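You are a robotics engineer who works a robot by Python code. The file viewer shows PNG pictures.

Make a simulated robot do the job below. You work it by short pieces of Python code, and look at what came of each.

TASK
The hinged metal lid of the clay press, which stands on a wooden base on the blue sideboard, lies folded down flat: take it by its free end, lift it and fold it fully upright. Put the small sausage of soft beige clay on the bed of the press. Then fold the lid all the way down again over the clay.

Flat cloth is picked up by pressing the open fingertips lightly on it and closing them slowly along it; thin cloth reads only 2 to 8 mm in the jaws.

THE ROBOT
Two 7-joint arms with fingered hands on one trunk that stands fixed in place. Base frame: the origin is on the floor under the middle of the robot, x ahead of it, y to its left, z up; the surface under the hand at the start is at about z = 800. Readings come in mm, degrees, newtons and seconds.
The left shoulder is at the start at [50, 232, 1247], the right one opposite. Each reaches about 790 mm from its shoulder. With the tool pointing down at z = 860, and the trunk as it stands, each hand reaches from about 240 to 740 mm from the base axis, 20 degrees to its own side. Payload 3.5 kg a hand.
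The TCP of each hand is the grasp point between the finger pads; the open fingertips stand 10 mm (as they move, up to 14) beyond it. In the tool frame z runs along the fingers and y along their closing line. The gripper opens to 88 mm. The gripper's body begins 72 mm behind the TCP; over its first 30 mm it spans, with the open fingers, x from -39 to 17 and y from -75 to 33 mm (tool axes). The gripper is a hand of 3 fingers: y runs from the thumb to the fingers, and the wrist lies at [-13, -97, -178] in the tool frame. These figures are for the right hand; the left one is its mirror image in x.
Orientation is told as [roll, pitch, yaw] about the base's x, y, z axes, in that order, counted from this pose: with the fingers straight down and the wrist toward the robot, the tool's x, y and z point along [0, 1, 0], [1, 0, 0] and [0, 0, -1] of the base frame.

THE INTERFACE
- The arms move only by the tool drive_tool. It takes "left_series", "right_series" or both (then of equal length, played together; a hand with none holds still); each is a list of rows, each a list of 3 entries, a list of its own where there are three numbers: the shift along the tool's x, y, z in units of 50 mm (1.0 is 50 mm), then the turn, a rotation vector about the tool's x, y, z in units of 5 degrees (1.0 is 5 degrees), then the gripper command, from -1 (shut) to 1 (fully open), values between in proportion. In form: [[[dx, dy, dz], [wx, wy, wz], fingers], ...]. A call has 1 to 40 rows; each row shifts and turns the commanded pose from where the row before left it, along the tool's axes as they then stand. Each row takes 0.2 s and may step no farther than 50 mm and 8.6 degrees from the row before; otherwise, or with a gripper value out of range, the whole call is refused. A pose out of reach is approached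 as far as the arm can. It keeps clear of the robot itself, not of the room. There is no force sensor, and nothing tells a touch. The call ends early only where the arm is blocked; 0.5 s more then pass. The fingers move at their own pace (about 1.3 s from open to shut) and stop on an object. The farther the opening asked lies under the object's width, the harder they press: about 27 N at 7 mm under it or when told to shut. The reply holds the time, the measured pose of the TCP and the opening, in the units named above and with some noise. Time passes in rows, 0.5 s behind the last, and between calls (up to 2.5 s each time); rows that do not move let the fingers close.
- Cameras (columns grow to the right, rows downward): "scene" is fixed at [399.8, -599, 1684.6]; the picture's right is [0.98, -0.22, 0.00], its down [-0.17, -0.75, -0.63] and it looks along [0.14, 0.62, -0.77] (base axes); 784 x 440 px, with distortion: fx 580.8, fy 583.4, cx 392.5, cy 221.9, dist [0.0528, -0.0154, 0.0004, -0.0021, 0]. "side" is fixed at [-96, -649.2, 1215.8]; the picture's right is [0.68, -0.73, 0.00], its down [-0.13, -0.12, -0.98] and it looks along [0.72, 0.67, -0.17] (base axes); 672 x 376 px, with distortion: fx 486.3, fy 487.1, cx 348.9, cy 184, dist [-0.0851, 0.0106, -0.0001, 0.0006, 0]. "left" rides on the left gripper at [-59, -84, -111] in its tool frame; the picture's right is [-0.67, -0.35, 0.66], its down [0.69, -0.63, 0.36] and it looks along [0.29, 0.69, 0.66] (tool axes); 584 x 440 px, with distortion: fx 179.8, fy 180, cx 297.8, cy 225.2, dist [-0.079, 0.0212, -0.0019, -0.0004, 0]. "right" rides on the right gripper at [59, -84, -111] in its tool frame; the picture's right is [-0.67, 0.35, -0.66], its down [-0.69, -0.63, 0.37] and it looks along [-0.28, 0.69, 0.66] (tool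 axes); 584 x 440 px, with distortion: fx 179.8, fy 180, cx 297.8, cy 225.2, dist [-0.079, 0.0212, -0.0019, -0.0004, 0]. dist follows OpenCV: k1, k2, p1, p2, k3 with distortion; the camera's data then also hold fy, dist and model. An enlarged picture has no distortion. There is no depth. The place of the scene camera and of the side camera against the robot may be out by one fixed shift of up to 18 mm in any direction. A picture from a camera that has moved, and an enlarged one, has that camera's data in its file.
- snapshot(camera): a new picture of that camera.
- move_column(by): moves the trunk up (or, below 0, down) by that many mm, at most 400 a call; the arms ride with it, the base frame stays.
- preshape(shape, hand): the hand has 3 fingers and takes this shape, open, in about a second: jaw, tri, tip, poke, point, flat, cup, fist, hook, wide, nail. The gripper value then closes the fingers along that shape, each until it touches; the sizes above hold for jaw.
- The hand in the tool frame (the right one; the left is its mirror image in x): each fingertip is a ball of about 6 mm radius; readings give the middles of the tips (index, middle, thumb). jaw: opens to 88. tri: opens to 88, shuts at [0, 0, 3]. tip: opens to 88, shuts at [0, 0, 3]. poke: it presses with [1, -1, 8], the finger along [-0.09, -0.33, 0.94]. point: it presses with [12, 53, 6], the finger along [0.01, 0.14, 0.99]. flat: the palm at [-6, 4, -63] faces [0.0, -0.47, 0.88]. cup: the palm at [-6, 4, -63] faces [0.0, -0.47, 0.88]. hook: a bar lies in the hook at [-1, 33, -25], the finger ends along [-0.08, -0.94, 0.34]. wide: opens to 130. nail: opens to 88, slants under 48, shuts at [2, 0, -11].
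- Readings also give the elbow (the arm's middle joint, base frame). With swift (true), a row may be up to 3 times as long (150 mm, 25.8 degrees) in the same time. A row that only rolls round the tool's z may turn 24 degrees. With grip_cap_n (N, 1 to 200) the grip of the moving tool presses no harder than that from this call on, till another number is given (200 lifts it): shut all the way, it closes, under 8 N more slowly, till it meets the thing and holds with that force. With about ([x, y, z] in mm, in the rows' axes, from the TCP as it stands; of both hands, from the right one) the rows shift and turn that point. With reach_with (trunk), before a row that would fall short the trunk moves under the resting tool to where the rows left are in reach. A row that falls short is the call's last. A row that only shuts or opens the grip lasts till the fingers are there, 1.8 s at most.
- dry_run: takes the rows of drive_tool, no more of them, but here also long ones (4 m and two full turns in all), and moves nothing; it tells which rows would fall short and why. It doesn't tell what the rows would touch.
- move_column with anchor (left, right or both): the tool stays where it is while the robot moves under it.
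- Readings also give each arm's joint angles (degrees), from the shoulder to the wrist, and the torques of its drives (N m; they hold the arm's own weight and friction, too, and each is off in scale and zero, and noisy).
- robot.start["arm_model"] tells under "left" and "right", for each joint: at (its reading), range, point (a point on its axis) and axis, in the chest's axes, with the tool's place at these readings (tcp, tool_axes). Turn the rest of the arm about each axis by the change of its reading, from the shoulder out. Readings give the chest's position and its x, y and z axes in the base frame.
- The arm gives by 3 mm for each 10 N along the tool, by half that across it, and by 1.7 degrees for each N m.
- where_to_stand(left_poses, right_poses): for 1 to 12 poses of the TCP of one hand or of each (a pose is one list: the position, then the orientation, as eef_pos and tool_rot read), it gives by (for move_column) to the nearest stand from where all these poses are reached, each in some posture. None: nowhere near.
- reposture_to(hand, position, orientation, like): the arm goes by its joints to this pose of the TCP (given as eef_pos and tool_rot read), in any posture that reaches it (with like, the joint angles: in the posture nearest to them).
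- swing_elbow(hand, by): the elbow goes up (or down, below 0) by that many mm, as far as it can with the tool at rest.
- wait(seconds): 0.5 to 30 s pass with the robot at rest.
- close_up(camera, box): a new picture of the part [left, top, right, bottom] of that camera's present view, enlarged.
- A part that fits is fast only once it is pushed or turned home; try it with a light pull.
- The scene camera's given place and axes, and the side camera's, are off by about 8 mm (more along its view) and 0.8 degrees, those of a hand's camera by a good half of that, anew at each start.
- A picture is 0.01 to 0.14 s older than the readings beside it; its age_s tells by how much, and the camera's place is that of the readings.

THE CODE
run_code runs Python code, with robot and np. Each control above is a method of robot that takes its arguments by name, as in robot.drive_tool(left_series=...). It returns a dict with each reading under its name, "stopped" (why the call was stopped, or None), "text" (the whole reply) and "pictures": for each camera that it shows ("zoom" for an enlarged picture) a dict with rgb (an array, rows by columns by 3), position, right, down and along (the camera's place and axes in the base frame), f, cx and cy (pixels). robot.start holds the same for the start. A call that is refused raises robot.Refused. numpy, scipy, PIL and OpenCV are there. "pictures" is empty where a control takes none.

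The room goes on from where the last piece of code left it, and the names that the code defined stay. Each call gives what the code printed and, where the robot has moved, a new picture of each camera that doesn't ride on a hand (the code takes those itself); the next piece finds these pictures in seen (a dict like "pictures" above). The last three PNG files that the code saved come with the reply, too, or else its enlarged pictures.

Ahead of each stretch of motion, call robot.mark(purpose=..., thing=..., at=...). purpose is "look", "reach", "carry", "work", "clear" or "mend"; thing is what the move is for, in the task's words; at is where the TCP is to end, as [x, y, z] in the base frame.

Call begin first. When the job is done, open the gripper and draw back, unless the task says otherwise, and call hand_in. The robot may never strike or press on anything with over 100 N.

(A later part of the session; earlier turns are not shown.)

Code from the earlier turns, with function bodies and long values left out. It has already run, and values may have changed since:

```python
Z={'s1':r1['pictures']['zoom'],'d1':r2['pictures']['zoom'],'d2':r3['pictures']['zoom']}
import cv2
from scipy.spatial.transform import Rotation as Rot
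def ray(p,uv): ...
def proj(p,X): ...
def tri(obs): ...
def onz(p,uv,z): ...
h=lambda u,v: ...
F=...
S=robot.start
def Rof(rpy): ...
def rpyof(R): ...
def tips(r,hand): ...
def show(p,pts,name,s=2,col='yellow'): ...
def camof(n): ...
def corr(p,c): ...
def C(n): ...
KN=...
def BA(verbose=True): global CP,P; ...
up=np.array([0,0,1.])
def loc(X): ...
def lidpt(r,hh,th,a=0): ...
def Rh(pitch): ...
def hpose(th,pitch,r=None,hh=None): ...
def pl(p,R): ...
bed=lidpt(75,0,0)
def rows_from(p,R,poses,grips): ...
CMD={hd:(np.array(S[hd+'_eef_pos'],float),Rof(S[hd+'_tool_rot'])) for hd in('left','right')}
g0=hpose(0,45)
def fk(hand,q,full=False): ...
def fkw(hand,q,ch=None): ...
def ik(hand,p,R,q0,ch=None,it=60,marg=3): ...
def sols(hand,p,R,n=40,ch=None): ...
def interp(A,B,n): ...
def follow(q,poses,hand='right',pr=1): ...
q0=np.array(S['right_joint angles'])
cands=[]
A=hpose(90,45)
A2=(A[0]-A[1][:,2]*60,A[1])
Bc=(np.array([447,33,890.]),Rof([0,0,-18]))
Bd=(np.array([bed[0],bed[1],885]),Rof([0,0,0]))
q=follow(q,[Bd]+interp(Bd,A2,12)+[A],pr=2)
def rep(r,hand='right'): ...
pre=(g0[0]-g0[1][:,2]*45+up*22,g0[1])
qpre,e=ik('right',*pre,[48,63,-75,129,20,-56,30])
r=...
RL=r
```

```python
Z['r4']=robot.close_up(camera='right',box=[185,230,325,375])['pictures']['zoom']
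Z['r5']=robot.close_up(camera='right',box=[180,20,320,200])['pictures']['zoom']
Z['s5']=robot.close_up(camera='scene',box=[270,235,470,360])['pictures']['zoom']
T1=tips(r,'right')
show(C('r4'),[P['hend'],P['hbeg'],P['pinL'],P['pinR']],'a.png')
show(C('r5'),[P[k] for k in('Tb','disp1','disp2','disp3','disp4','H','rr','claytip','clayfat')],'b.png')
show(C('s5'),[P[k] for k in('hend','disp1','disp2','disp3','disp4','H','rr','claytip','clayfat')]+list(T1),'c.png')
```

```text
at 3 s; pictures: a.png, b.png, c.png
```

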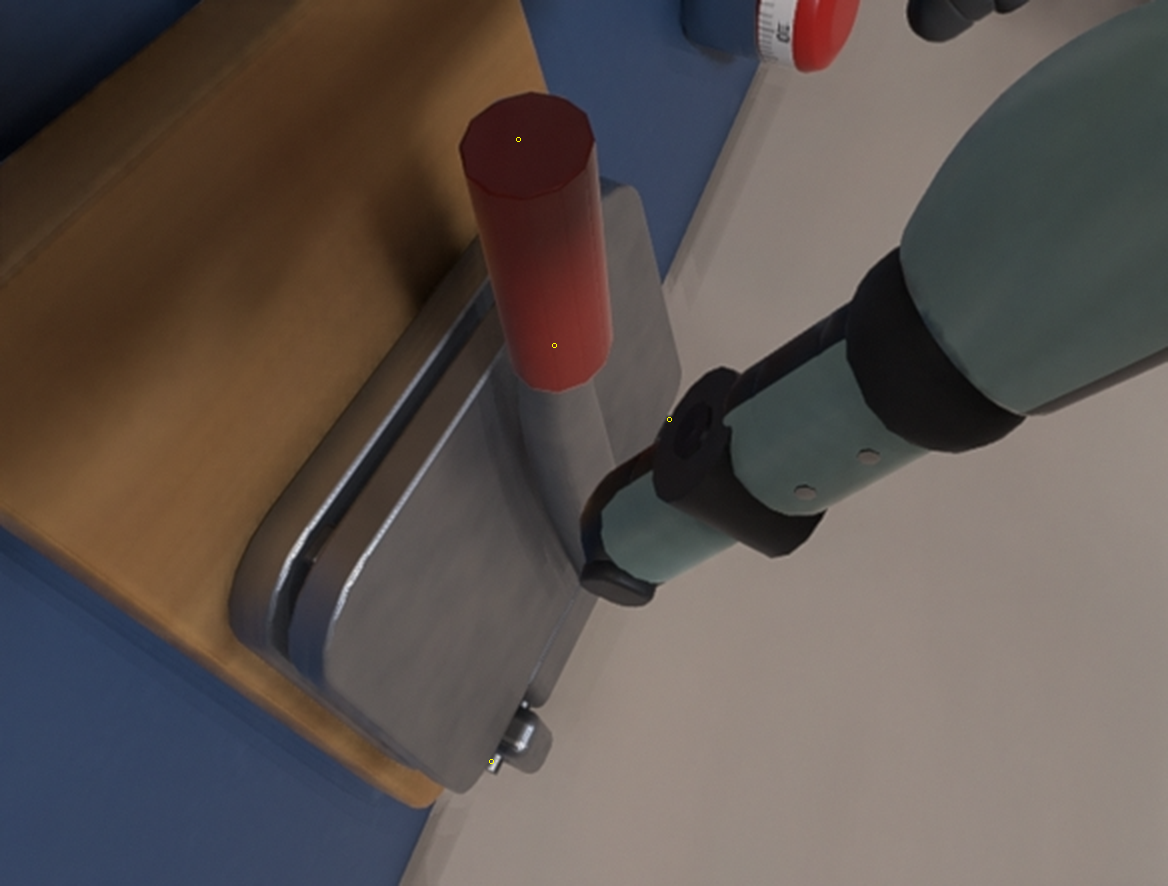

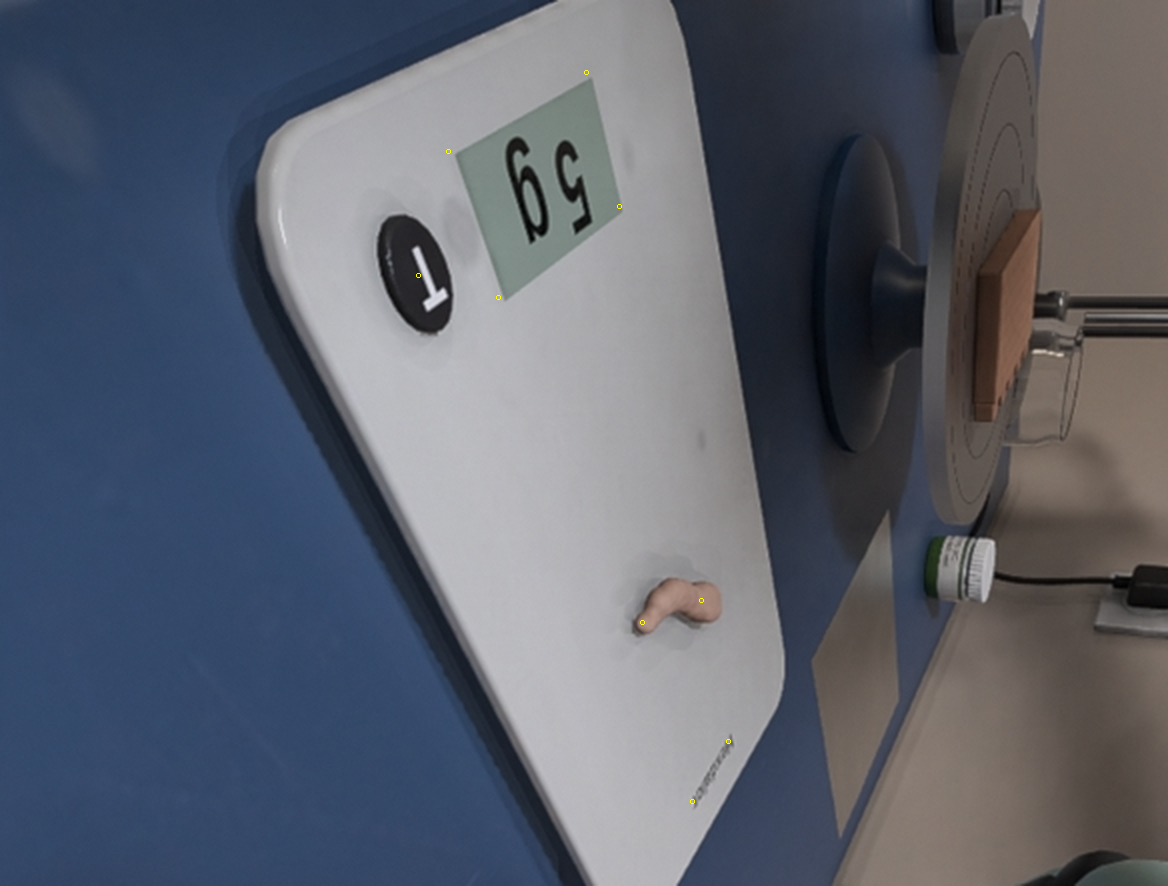

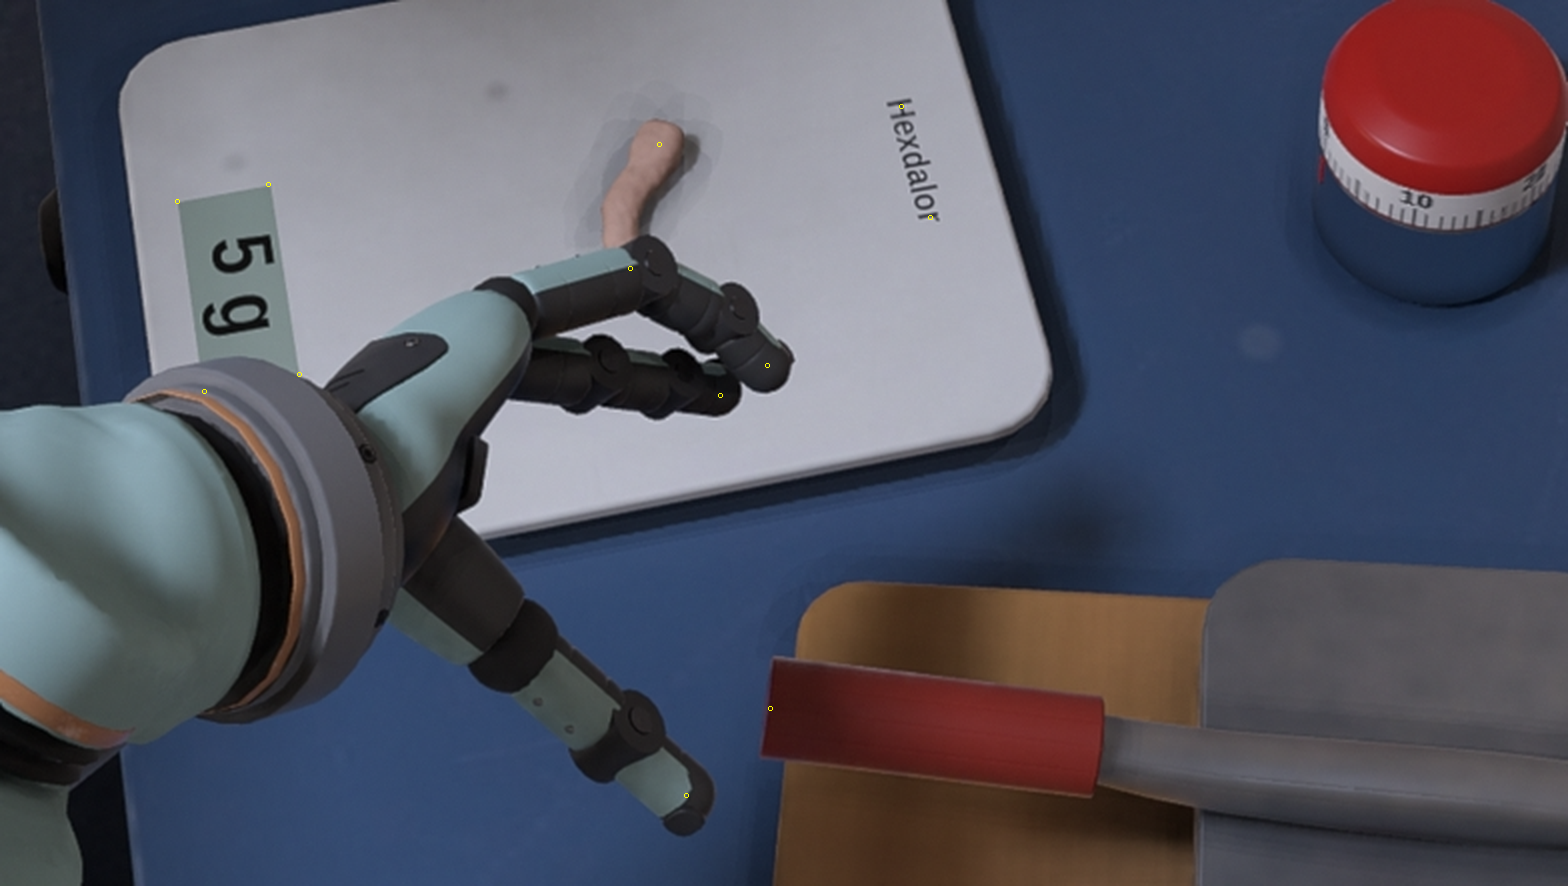

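```python
KN+=[('s5',h(766,366),T1[1]),('s5',h(718,393),T1[0]),('s5',h(686,797),T1[2])]
F['hend']+=[('r4',h(527,145)),('s5',h(769,707))];F['hbeg']+=[('r4',h(560,349))];F['pinR']+=[('r4',h(493,767))]
F['disp1']+=[('r5',h(591,78)),('s5',h(179,202))];F['disp2']+=[('r5',h(622,211)),('s5',h(269,185))];F['disp3']+=[('r5',h(504,301))];F['disp4']+=[('r5',h(455,154))]
F['H']+=[('r5',h(729,743)),('s5',h(900,105))];F['rr']+=[('r5',h(696,803)),('s5',h(929,216))];F['claytip']+=[('r5',h(646,624))];F['clayfat']+=[('r5',h(703,601)),('s5',h(658,145))]
F['pap2']+=[('r5',h(812,661))];F['pap1']+=[('r5',h(839,836))]
BA()
H0=(P['pinL']+P['pinR'])/2;d=H0-P['hend'];yawp=np.arctan2(d[1],d[0]);print(H0,np.degrees(yawp))
fw=np.array([np.cos(yawp),np.sin(yawp),0]);aa=np.array([-fw[1],fw[0],0])
for k in('hend','hbeg','ribend','pinL','pinR'): print(k,loc(P[k]))
```

```text
[[-11.32, 5.47, -2.38, 0.85, -0.31, 0.14], [-11.03, 3.2, -8.71, 0.04, -0.23, 0.06], [1.91, 2.11, 2.13, -0.71, 0.28, -0.01], [1.96, -0.67, -1.53, 0.6, -0.25, -0.23]]
[('tip', 's3', 1.2), ('tip', 's3', 1.1), ('tip', 's4', 1.5), ('tip', 'd4', 1.2), ('tip', 'r3', 1.1), ('tip', 'l3', 1.2), ('hend', 's1', 1.0), ('ribend', 's1', 1.1), ('ribend', 'd1', 1.9), ('ribend', 'r1', 1.4), ('claytip', 'r2', 1.2), ('clayfat', 'r2', 1.5), ('pap1', 'side0', 1.7), ('pap1', 'right0', 1.6), ('pap1', 'l3', 1.3), ('pap2', 'right0', 1.4)]
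hend [ 444.4 -153.6  882.8]
pinR [ 658.3 -271.9  846. ]
hbeg [ 513.9 -174.4  872.8]
ribend [ 656.2 -214.5  856. ]
H [516.6  48.9 818.9]
rr [516.2  11.7 819.6]
Tb [341.4 -25.2 821.7]
disp1 [328.6  59.5 819.5]
disp2 [352.   59.2 820.1]
disp3 [352.5  -0.6 819.8]
disp4 [329.   -0.1 819.5]
claytip [438.2  10.4 823.2]
clayfat [452.2  46.6 823.9]
spot2 [453.5 165.3 799. ]
spot3 [ 657.7 -105.9  799.4]
pap1 [719.1 192.7 799.7]
pap2 [570.  182.7 801.5]
pap3 [560.3 331.8 801.8]
pap4 [708.7 337.  803.4]
pinL [ 689.6 -166.8  846.6]
[ 673.9 -219.3  846.3] -15.976376800197649
hend [238.8   0.   36.4]
hbeg [166.2  -0.9  26.4]
ribend [18.4 -0.3  9.7]
pinL [-0.6 54.8  0.3]
pinR [  0.6 -54.8  -0.3]
at 3 s; pictures: none, as the robot has not moved
```

```python
def drive(poses,grips,dry=False,hand='right',**kw):
    global RL
    if np.isscalar(grips): grips=[grips]*len(poses)
    rows=rows_from(*CMD[hand],poses,grips)
    mx=max(np.linalg.norm(x[0])*50 for x in rows);mr=max(np.linalg.norm(x[1])*5 for x in rows)
    if dry:
        t=robot.dry_run(**{hand+'_series':rows})['text'];print(len(rows),'rows',round(mx,1),round(mr,1),t);return t
    r=getattr(robot,'drive_tool')(**{hand+'_series':rows},**kw)
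    CMD[hand]=poses[-1];RL=r;rep(r,hand);return r
def gv(mm): return mm/44.-1
def blend(A,B,ss):
    (p,R),(q,Q)=A,B;rv=Rot.from_matrix(R.T@Q).as_rotvec()
    return [(p+(q-p)*s,R@Rot.from_rotvec(rv*s).as_matrix()) for s in ss]
g0=hpose(0,45)
app=blend(CMD['right'],g0,[.2,.5,.78,.94,1])
ths=[1.5,5,10,16,23,30,37,44,51,58,65,72,78,83,86.5,88.5,89.5]
t=drive(app+[hpose(th,45) for th in ths],0,dry=True)
if 'short' not in t:
    r=drive(app+[g0],[gv(60),gv(50),gv(44),gv(40),gv(36),-1],grip_cap_n=20)
    Z['r6']=robot.close_up(camera='right',box=[200,170,380,330])['pictures']['zoom']
    Z['s6']=robot.close_up(camera='scene',box=[330,280,470,380])['pictures']['zoom']
```

```text
22 rows 26.8 0.1 every row is in reach
right fingertips at the last pose, as now bent (base frame): [[713.0, -180.0, 1060.0], [723.0, -182.0, 1069.0], [688.0, -276.0, 1064.0]]
t 5.4 stopped None
 pos [462.8, -158.8, 882.5] rot [-44.6, -0.2, 73.9] open 18.2 tips [[4.5, 14.2, 3.3], [-9.6, 13.0, 3.1], [0.8, -15.5, 1.5]]
 q [43.5, 60.5, -72.1, 119.2, 13.7, -46.4, 25.6] tq [9.77, 6.43, 4.78, 2.52, -0.27, -0.04, -0.04] elbow [210.1, -467.4, 1111.4] chest [-7.0, -0.7, 1224.0]
 cmd [ 462.6 -158.8  881.2] [-45.   0.  74.]
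at 5 s; pictures: scene, side, 069_zoom.png, 070_zoom.png
```

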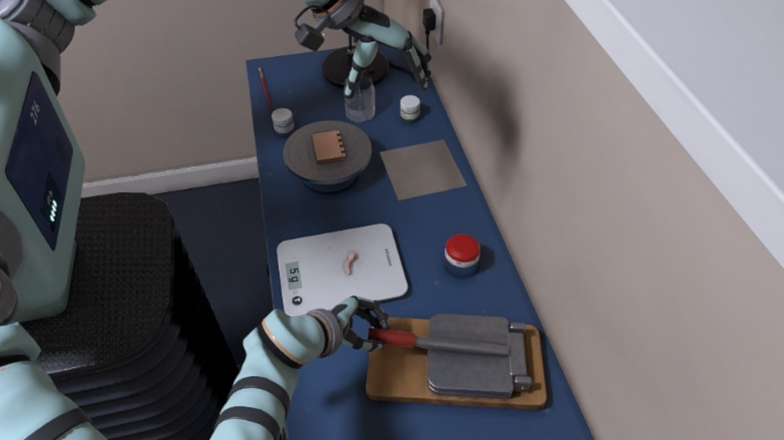

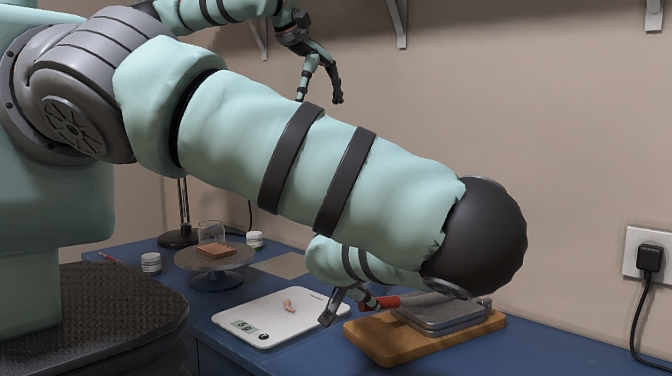

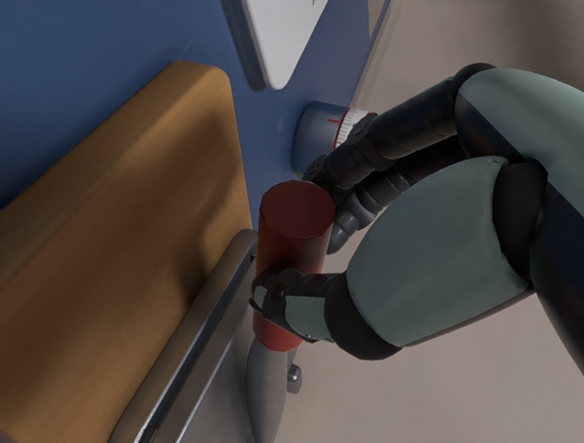

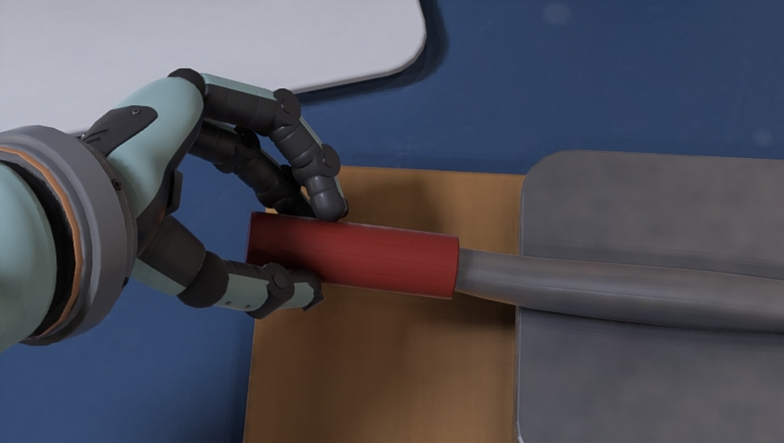

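```python
ths=[1.5,5,10,16,22.5,29,35.5,42,48.5,55,61.5,68,74,79.5,83.5,86.5,88]
robot.mark(purpose='work',thing='lid of the clay press: lift it and fold it fully upright',at=[float(v) for v in hpose(90,45)[0]])
r=drive([hpose(th,45) for th in ths],-1)
Z['r7']=robot.close_up(camera='right',box=[170,150,410,360])['pictures']['zoom']
Z['s7']=robot.close_up(camera='scene',box=[420,190,680,420])['pictures']['zoom']
Z['d7']=robot.close_up(camera='side',box=[380,130,580,350])['pictures']['zoom']
for n in('r7','s7','d7'): show(C(n),[lidpt(238.8,36.4,88),lidpt(166.2,26.4,88),P['pinR'],P['pinL']],n+'.png')
```

```text
t 9.2 stopped None
 pos [697.5, -226.0, 1065.9] rot [-44.7, -0.3, 74.0] open 13.5 tips [[3.2, 13.6, 2.4], [-8.8, 11.3, 3.1], [0.7, -14.6, 1.4]]
 q [85.3, 57.8, -85.0, 72.4, 105.2, -26.4, -51.8] tq [16.04, 5.13, 6.3, -0.19, -0.03, 0.72, -0.01] elbow [297.1, -406.7, 1253.9] chest [-4.9, -1.5, 1223.5]
 cmd [ 696.  -225.7 1065.8] [-45.   0.  74.]
at 9 s; pictures: scene, side, r7.png, s7.png, d7.png
```

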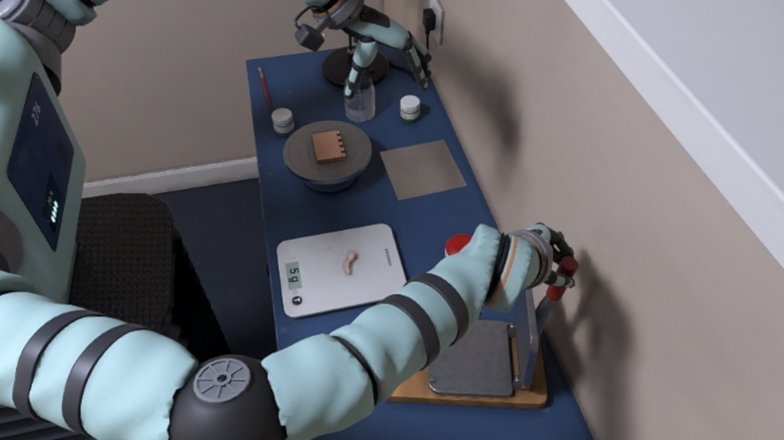

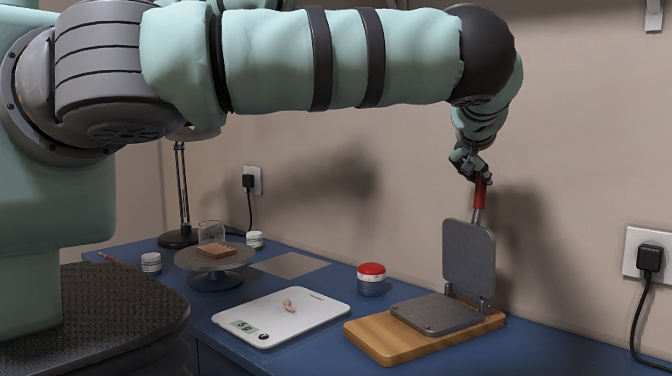

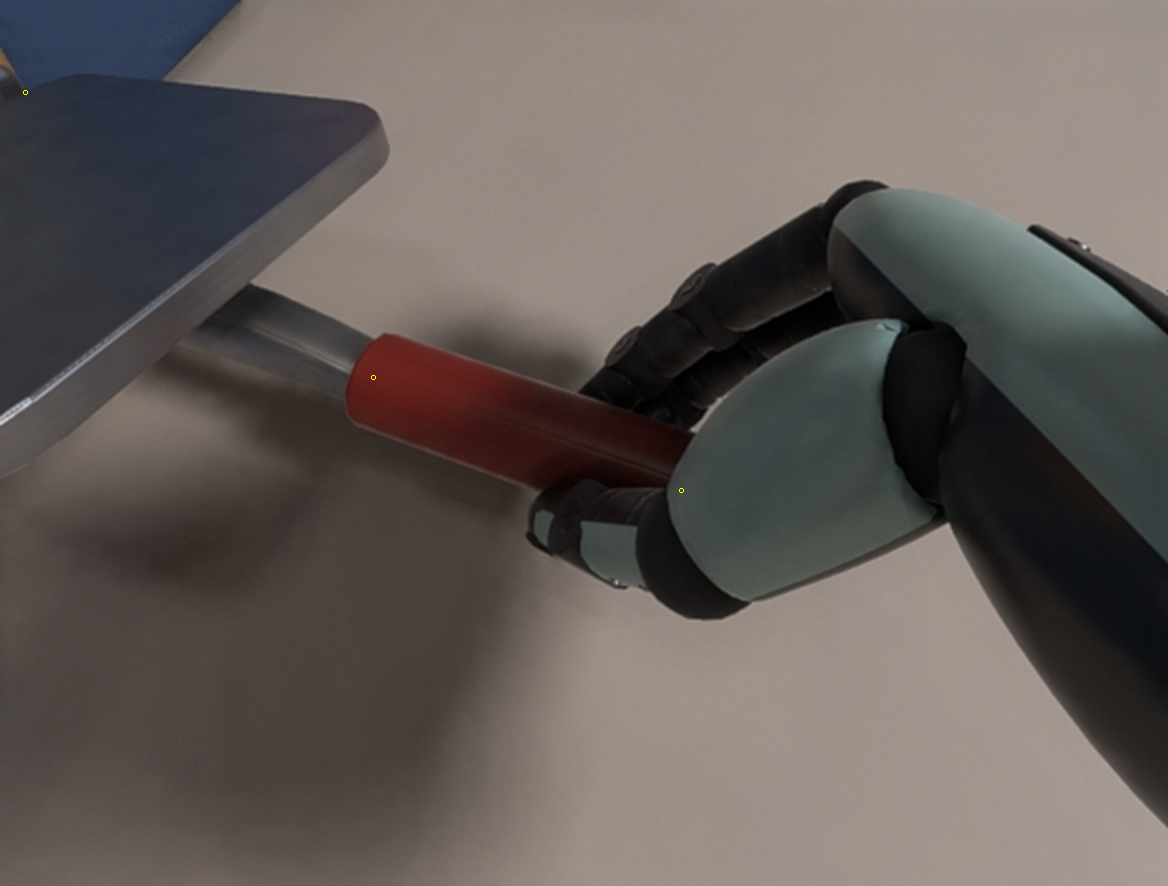

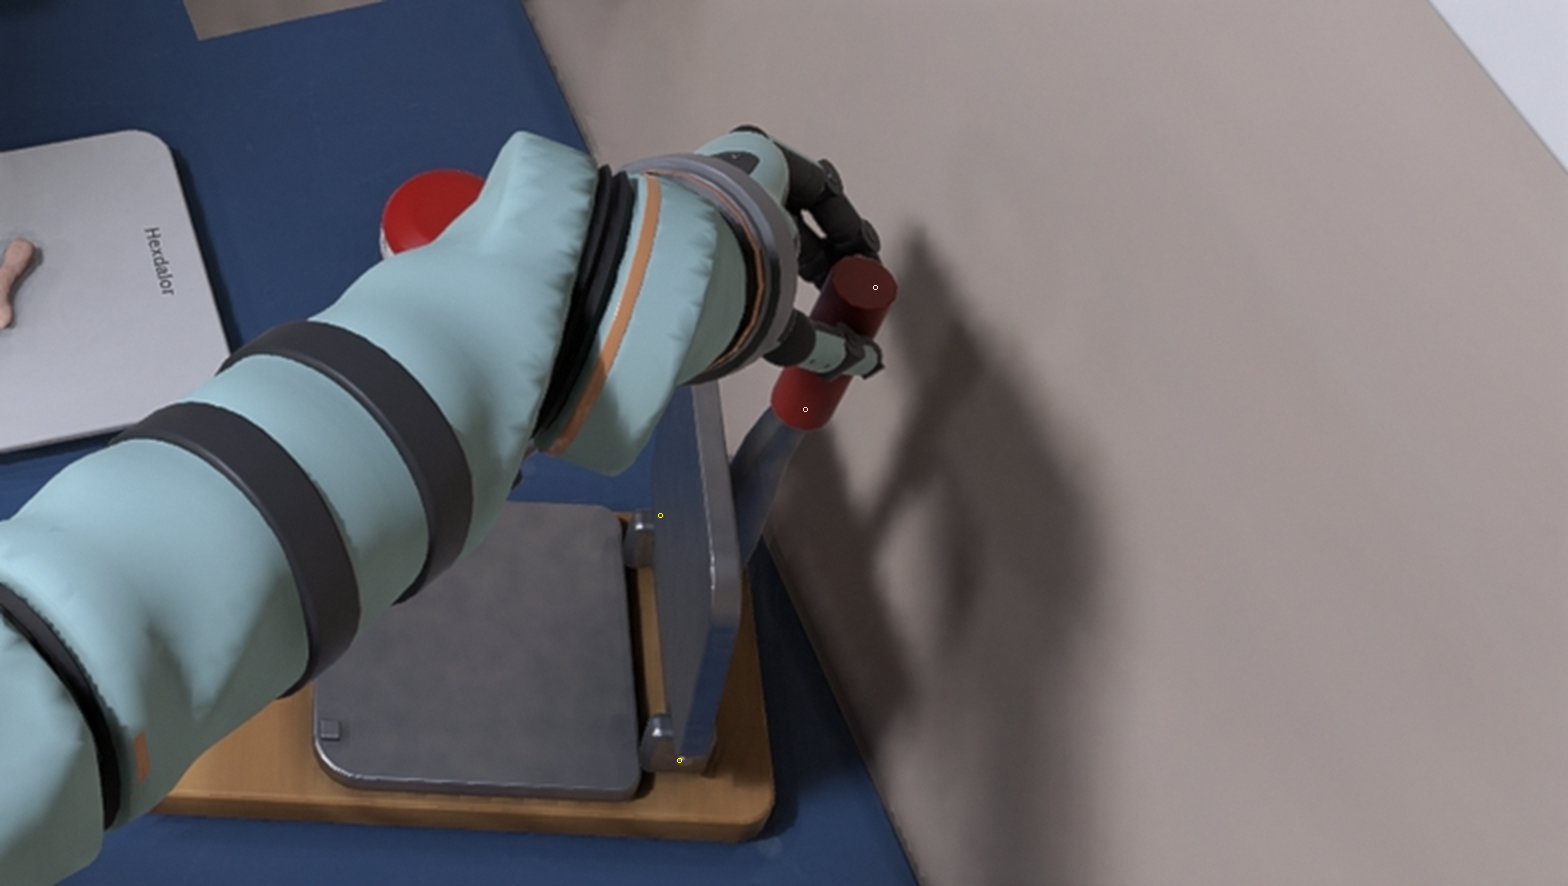

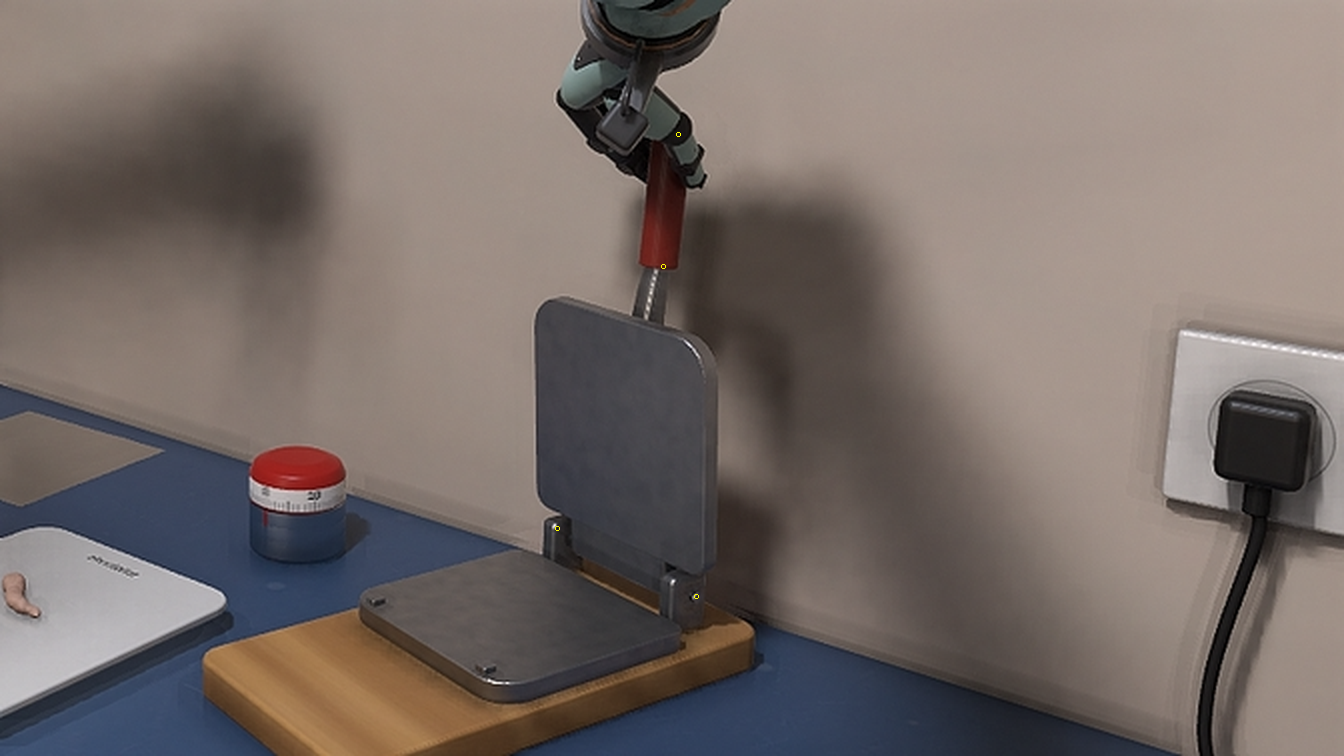

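```python
def ang_from(n,uv,r_=238.8,h_=36.4):
    q=C(n);tt=np.arange(-5,110,.05);e=np.linalg.norm(proj(q,np.array([lidpt(r_,h_,t) for t in tt]))-np.array(uv),axis=1);i=e.argmin();return round(tt[i],2),round(e[i],1)
print(ang_from('s7',h(864,283)))
print('socket',tri([(C('d7'),h(1166,500)),(C('r3'),h(478,217)),(C('left0'),h(1002,114))]))
print('socket2',tri([(C('s4'),h(1285,100)),(C('l3'),h(328,683))]))
print(lidpt(238.8,36.4,90),lidpt(238.8,36.4,95),lidpt(238.8,36.4,100))
print(tips(r,'right'))
```

```text
(np.float64(87.05), np.float64(1.6))
socket (array([ 748.9, -468. ,  927.4]), array([1.8, 0.4, 2.1]))
socket2 (array([752.1, 530.7, 916.9]), array([1.5, 1.5]))
[ 708.9 -229.4 1085.1] [ 728.8 -235.  1081.1] [ 748.3 -240.6 1075.2]
[[ 700.7 -212.7 1062. ]
 [ 708.7 -217.5 1069.9]
 [ 693.9 -240.2 1064.3]]
at 9 s; pictures: none, as the robot has not moved
```

```python
r=drive([hpose(th,45) for th in (89.5,91,92)],-1)
Z['s8']=robot.close_up(camera='scene',box=[420,190,680,420])['pictures']['zoom']
Z['d8']=robot.close_up(camera='side',box=[380,130,580,350])['pictures']['zoom']
for n in('s8','d8'): show(C(n),[lidpt(238.8,36.4,90),lidpt(166.2,26.4,90),P['pinR'],P['pinL']],n+'.png')
def shift(a,b,box):
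    x0,y0,x1,y1=box;A=cv2.cvtColor(Z[a]['rgb'],cv2.COLOR_RGB2GRAY).astype(np.float32);B=cv2.cvtColor(Z[b]['rgb'],cv2.COLOR_RGB2GRAY).astype(np.float32)
    m=12;res=cv2.matchTemplate(B[y0-m:y1+m,x0-m:x1+m],A[y0:y1,x0:x1],cv2.TM_CCOEFF_NORMED);_,v,_,(x,y)=cv2.minMaxLoc(res)
    def sp(a,b,c): return (a-c)/(2*(a-2*b+c))
    try: return round(x-m+sp(*res[y,x-1:x+2]),2),round(y-m+sp(*res[y-1:y+2,x]),2),round(v,2)
    except Exception: return x-m,y-m,v
print('base front',shift('d7','d8',(90,310,150,360)),'base rear',shift('d7','d8',(335,300,390,345)),shift('s7','s8',(345,390,400,428)))
```

```text
t 10.5 stopped None
 pos [710.9, -228.8, 1064.2] rot [-44.9, -0.2, 74.0] open 13.4 tips [[3.2, 13.6, 2.4], [-8.4, 11.7, 3.1], [0.7, -14.6, 1.4]]
 q [83.5, 55.1, -81.5, 66.8, 109.7, -28.9, -58.1] tq [16.34, 5.81, 5.61, -0.03, 0.08, 0.44, -0.01] elbow [307.3, -395.6, 1247.3] chest [-4.9, -1.4, 1223.5]
 cmd [ 710.6 -229.8 1063.5] [-45.   0.  74.]
base front (np.float32(0.01), np.float32(0.01), 1.0) base rear (np.float32(0.02), np.float32(-0.03), 0.99) (np.float32(0.01), np.float32(-0.03), 1.0)
at 11 s; pictures: scene, side, s8.png, d8.png
```

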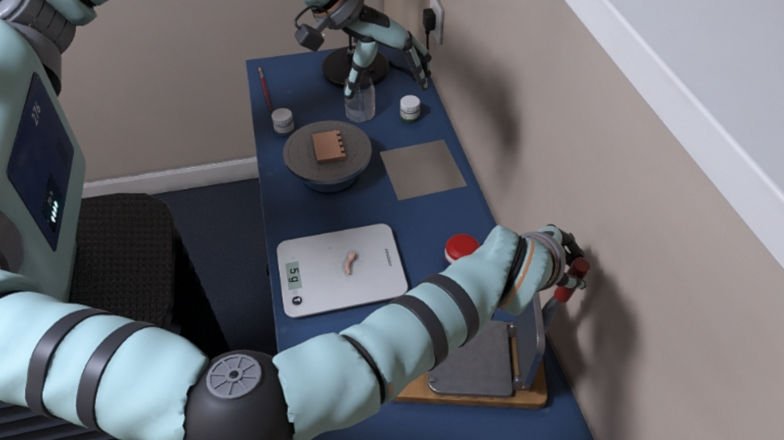

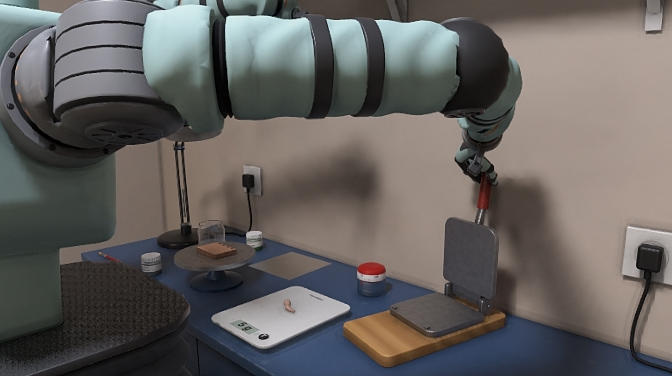

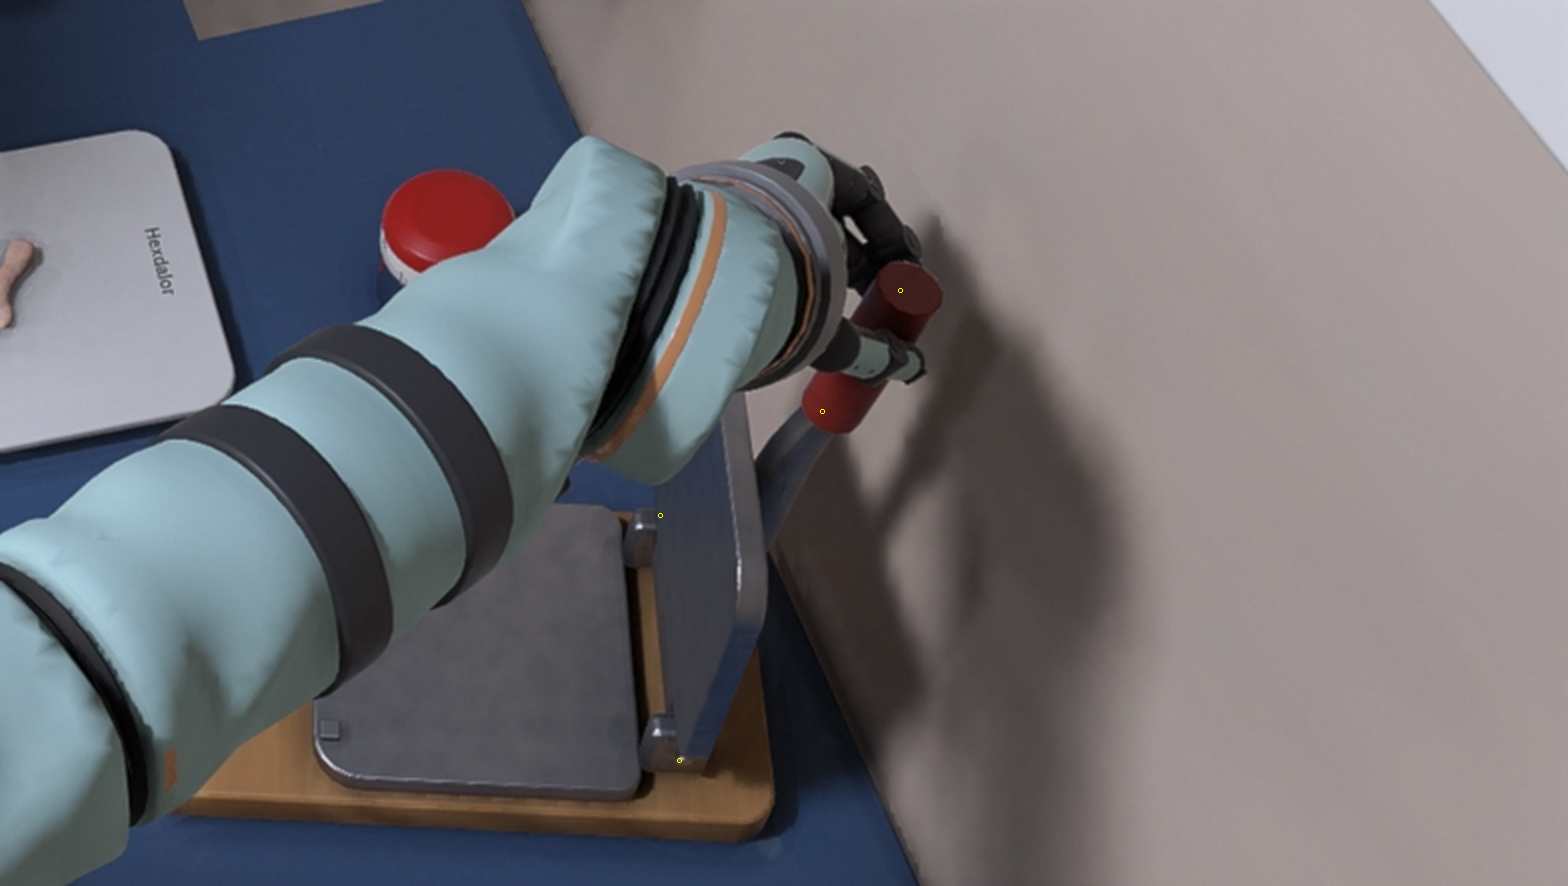

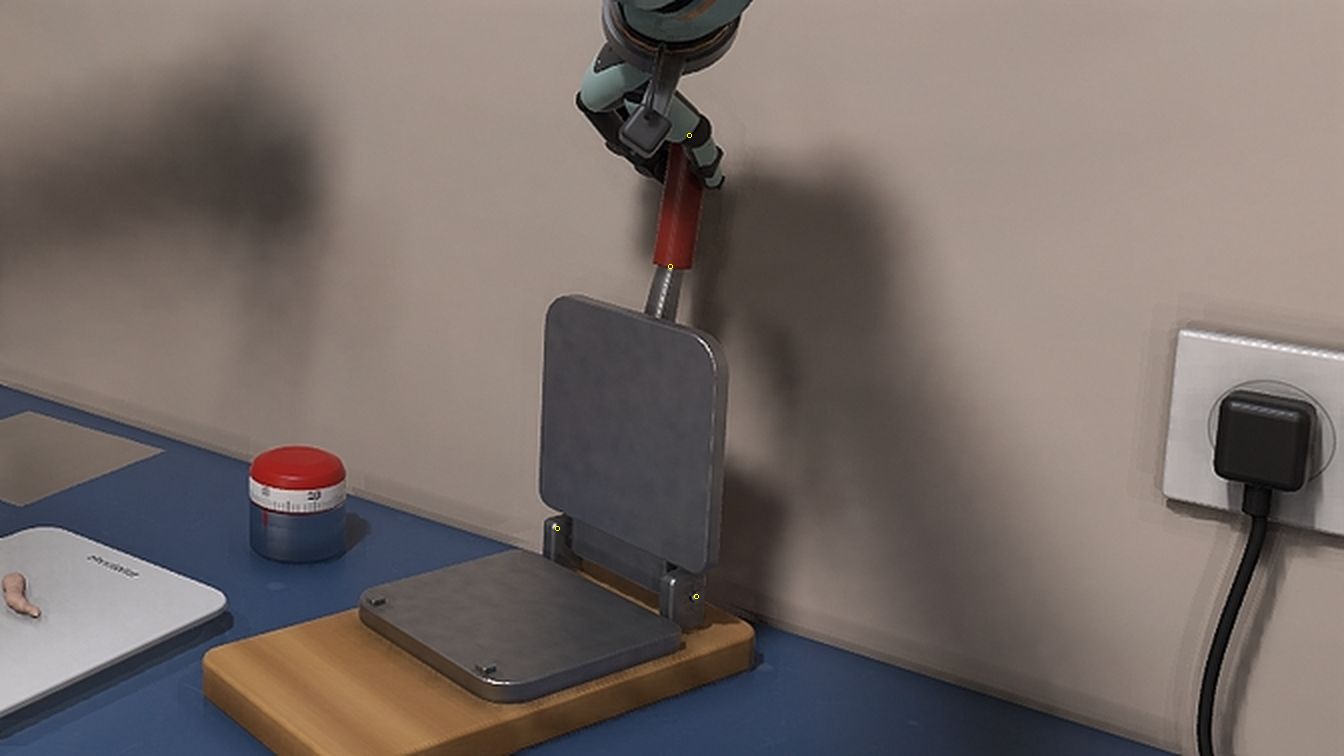

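```python
print(ang_from('s8',h(909,289)))
r=drive([hpose(th,45) for th in (93.3,94.6,95.7,96.4)],-1,grip_cap_n=8)
Z['s9']=robot.close_up(camera='scene',box=[420,190,680,420])['pictures']['zoom']
Z['d9']=robot.close_up(camera='side',box=[380,130,580,350])['pictures']['zoom']
for n in('s9','d9'): show(C(n),[lidpt(238.8,36.4,95),lidpt(166.2,26.4,95),P['pinR'],P['pinL']],n+'.png')
print('base front',shift('d7','d9',(90,310,150,360)),'base rear',shift('d7','d9',(335,300,390,345)),shift('s7','s9',(345,390,400,428)))
print(tips(r,'right'))
```

```text
(np.float64(90.65), np.float64(1.4))
t 11.8 stopped None
 pos [726.0, -233.2, 1061.9] rot [-44.9, -0.3, 74.0] open 15.9 tips [[5.9, 14.2, 2.8], [-10.2, 11.1, 2.8], [0.1, -15.4, 2.8]]
 q [81.9, 52.0, -77.8, 60.5, 113.7, -31.6, -64.1] tq [15.52, 5.8, 4.27, 0.29, 0.09, 0.15, 0.05] elbow [312.8, -387.5, 1233.0] chest [-4.9, -1.4, 1223.5]
 cmd [ 726.4 -234.4 1059.7] [-45.   0.  74.]
base front (np.float32(-0.0), np.float32(0.0), 1.0) base rear (np.float32(0.05), np.float32(-0.05), 0.99) (np.float32(0.02), np.float32(-0.01), 1.0)
[[ 727.8 -218.9 1055.8]
 [ 737.9 -225.1 1067.2]
 [ 723.6 -248.5 1059.8]]
at 12 s; pictures: scene, side, s9.png, d9.png
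```

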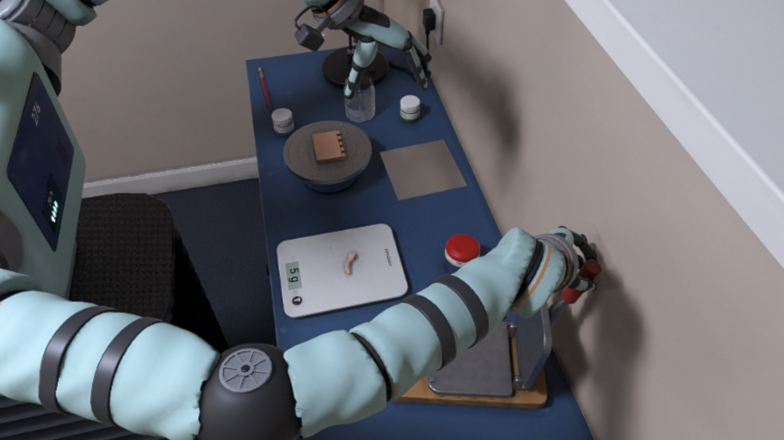

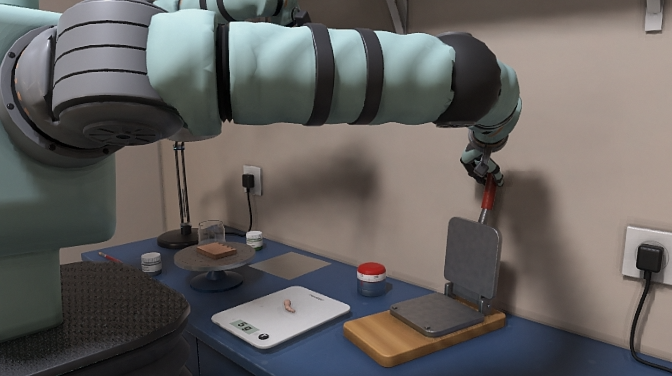

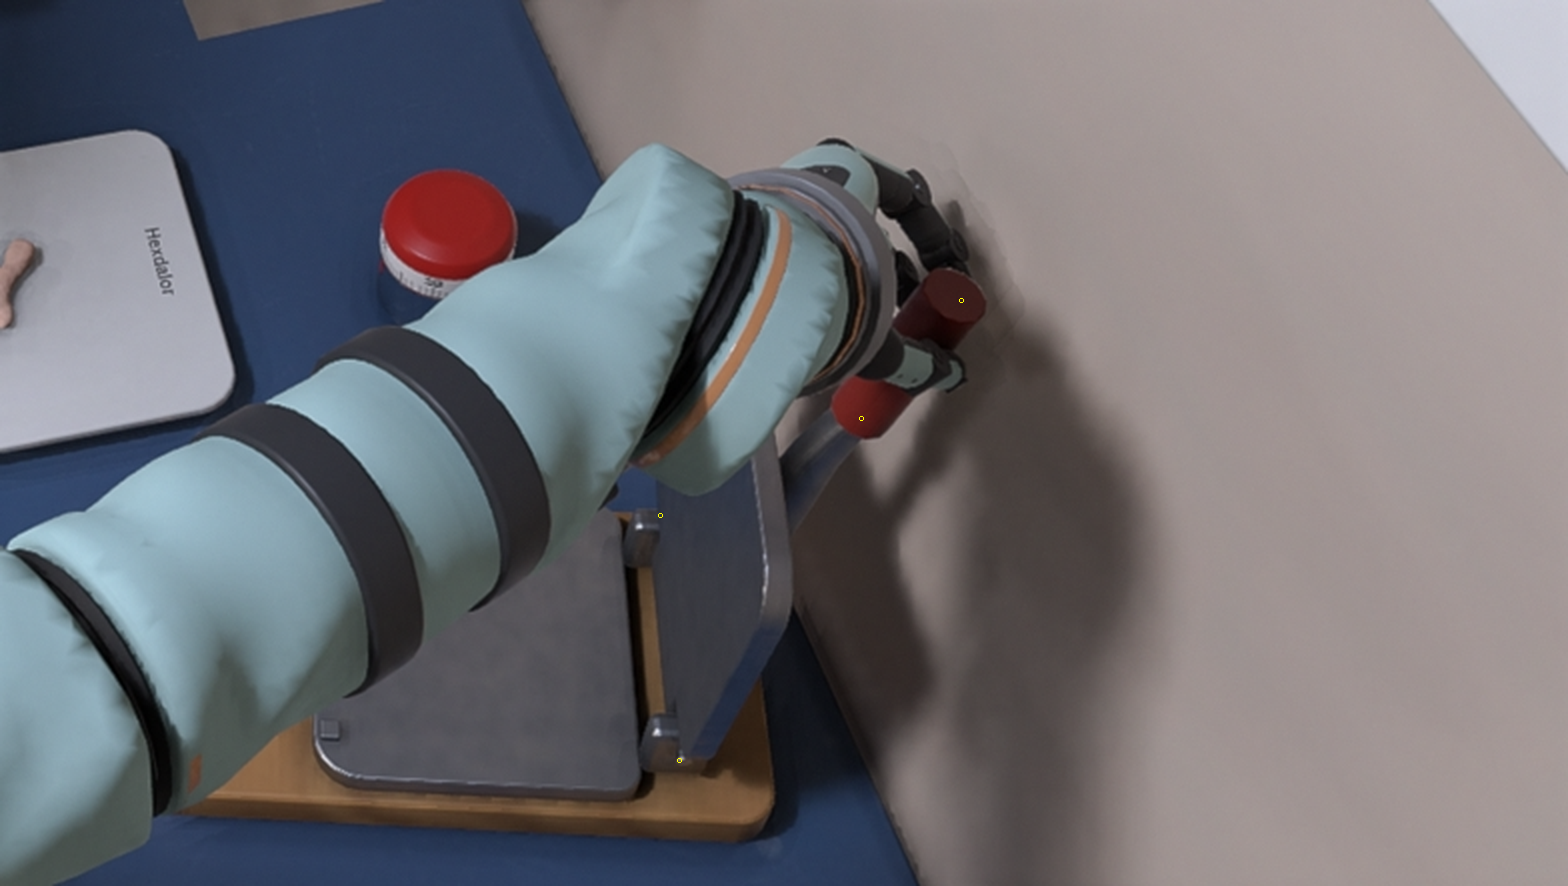

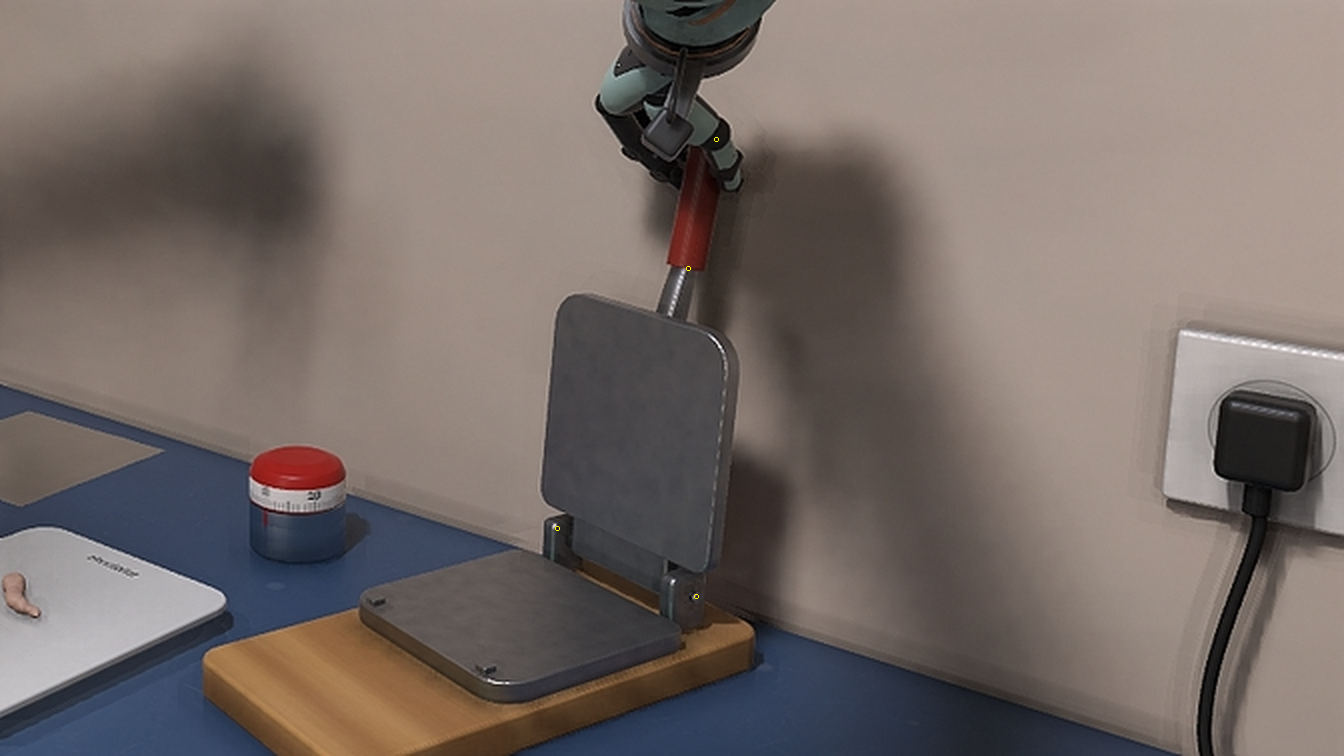

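```python
print(ang_from('s9',h(954,295)))
Z['s10']=robot.close_up(camera='scene',box=[290,228,420,301])['pictures']['zoom']
Z['d10']=robot.close_up(camera='side',box=[233,273,345,336])['pictures']['zoom']
Z['d11']=robot.close_up(camera='side',box=[385,280,505,347])['pictures']['zoom']
for n in('s10','d10'): show(C(n),[P['claytip'],P['clayfat']],n+'.png')
show(C('d11'),[lidpt(r_,-11,0,a) for r_ in(15,75,135) for a in(-60,0,60)],'d11.png')
```

```text
(np.float64(94.3), np.float64(2.2))
at 12 s; pictures: s10.png, d10.png, d11.png
```

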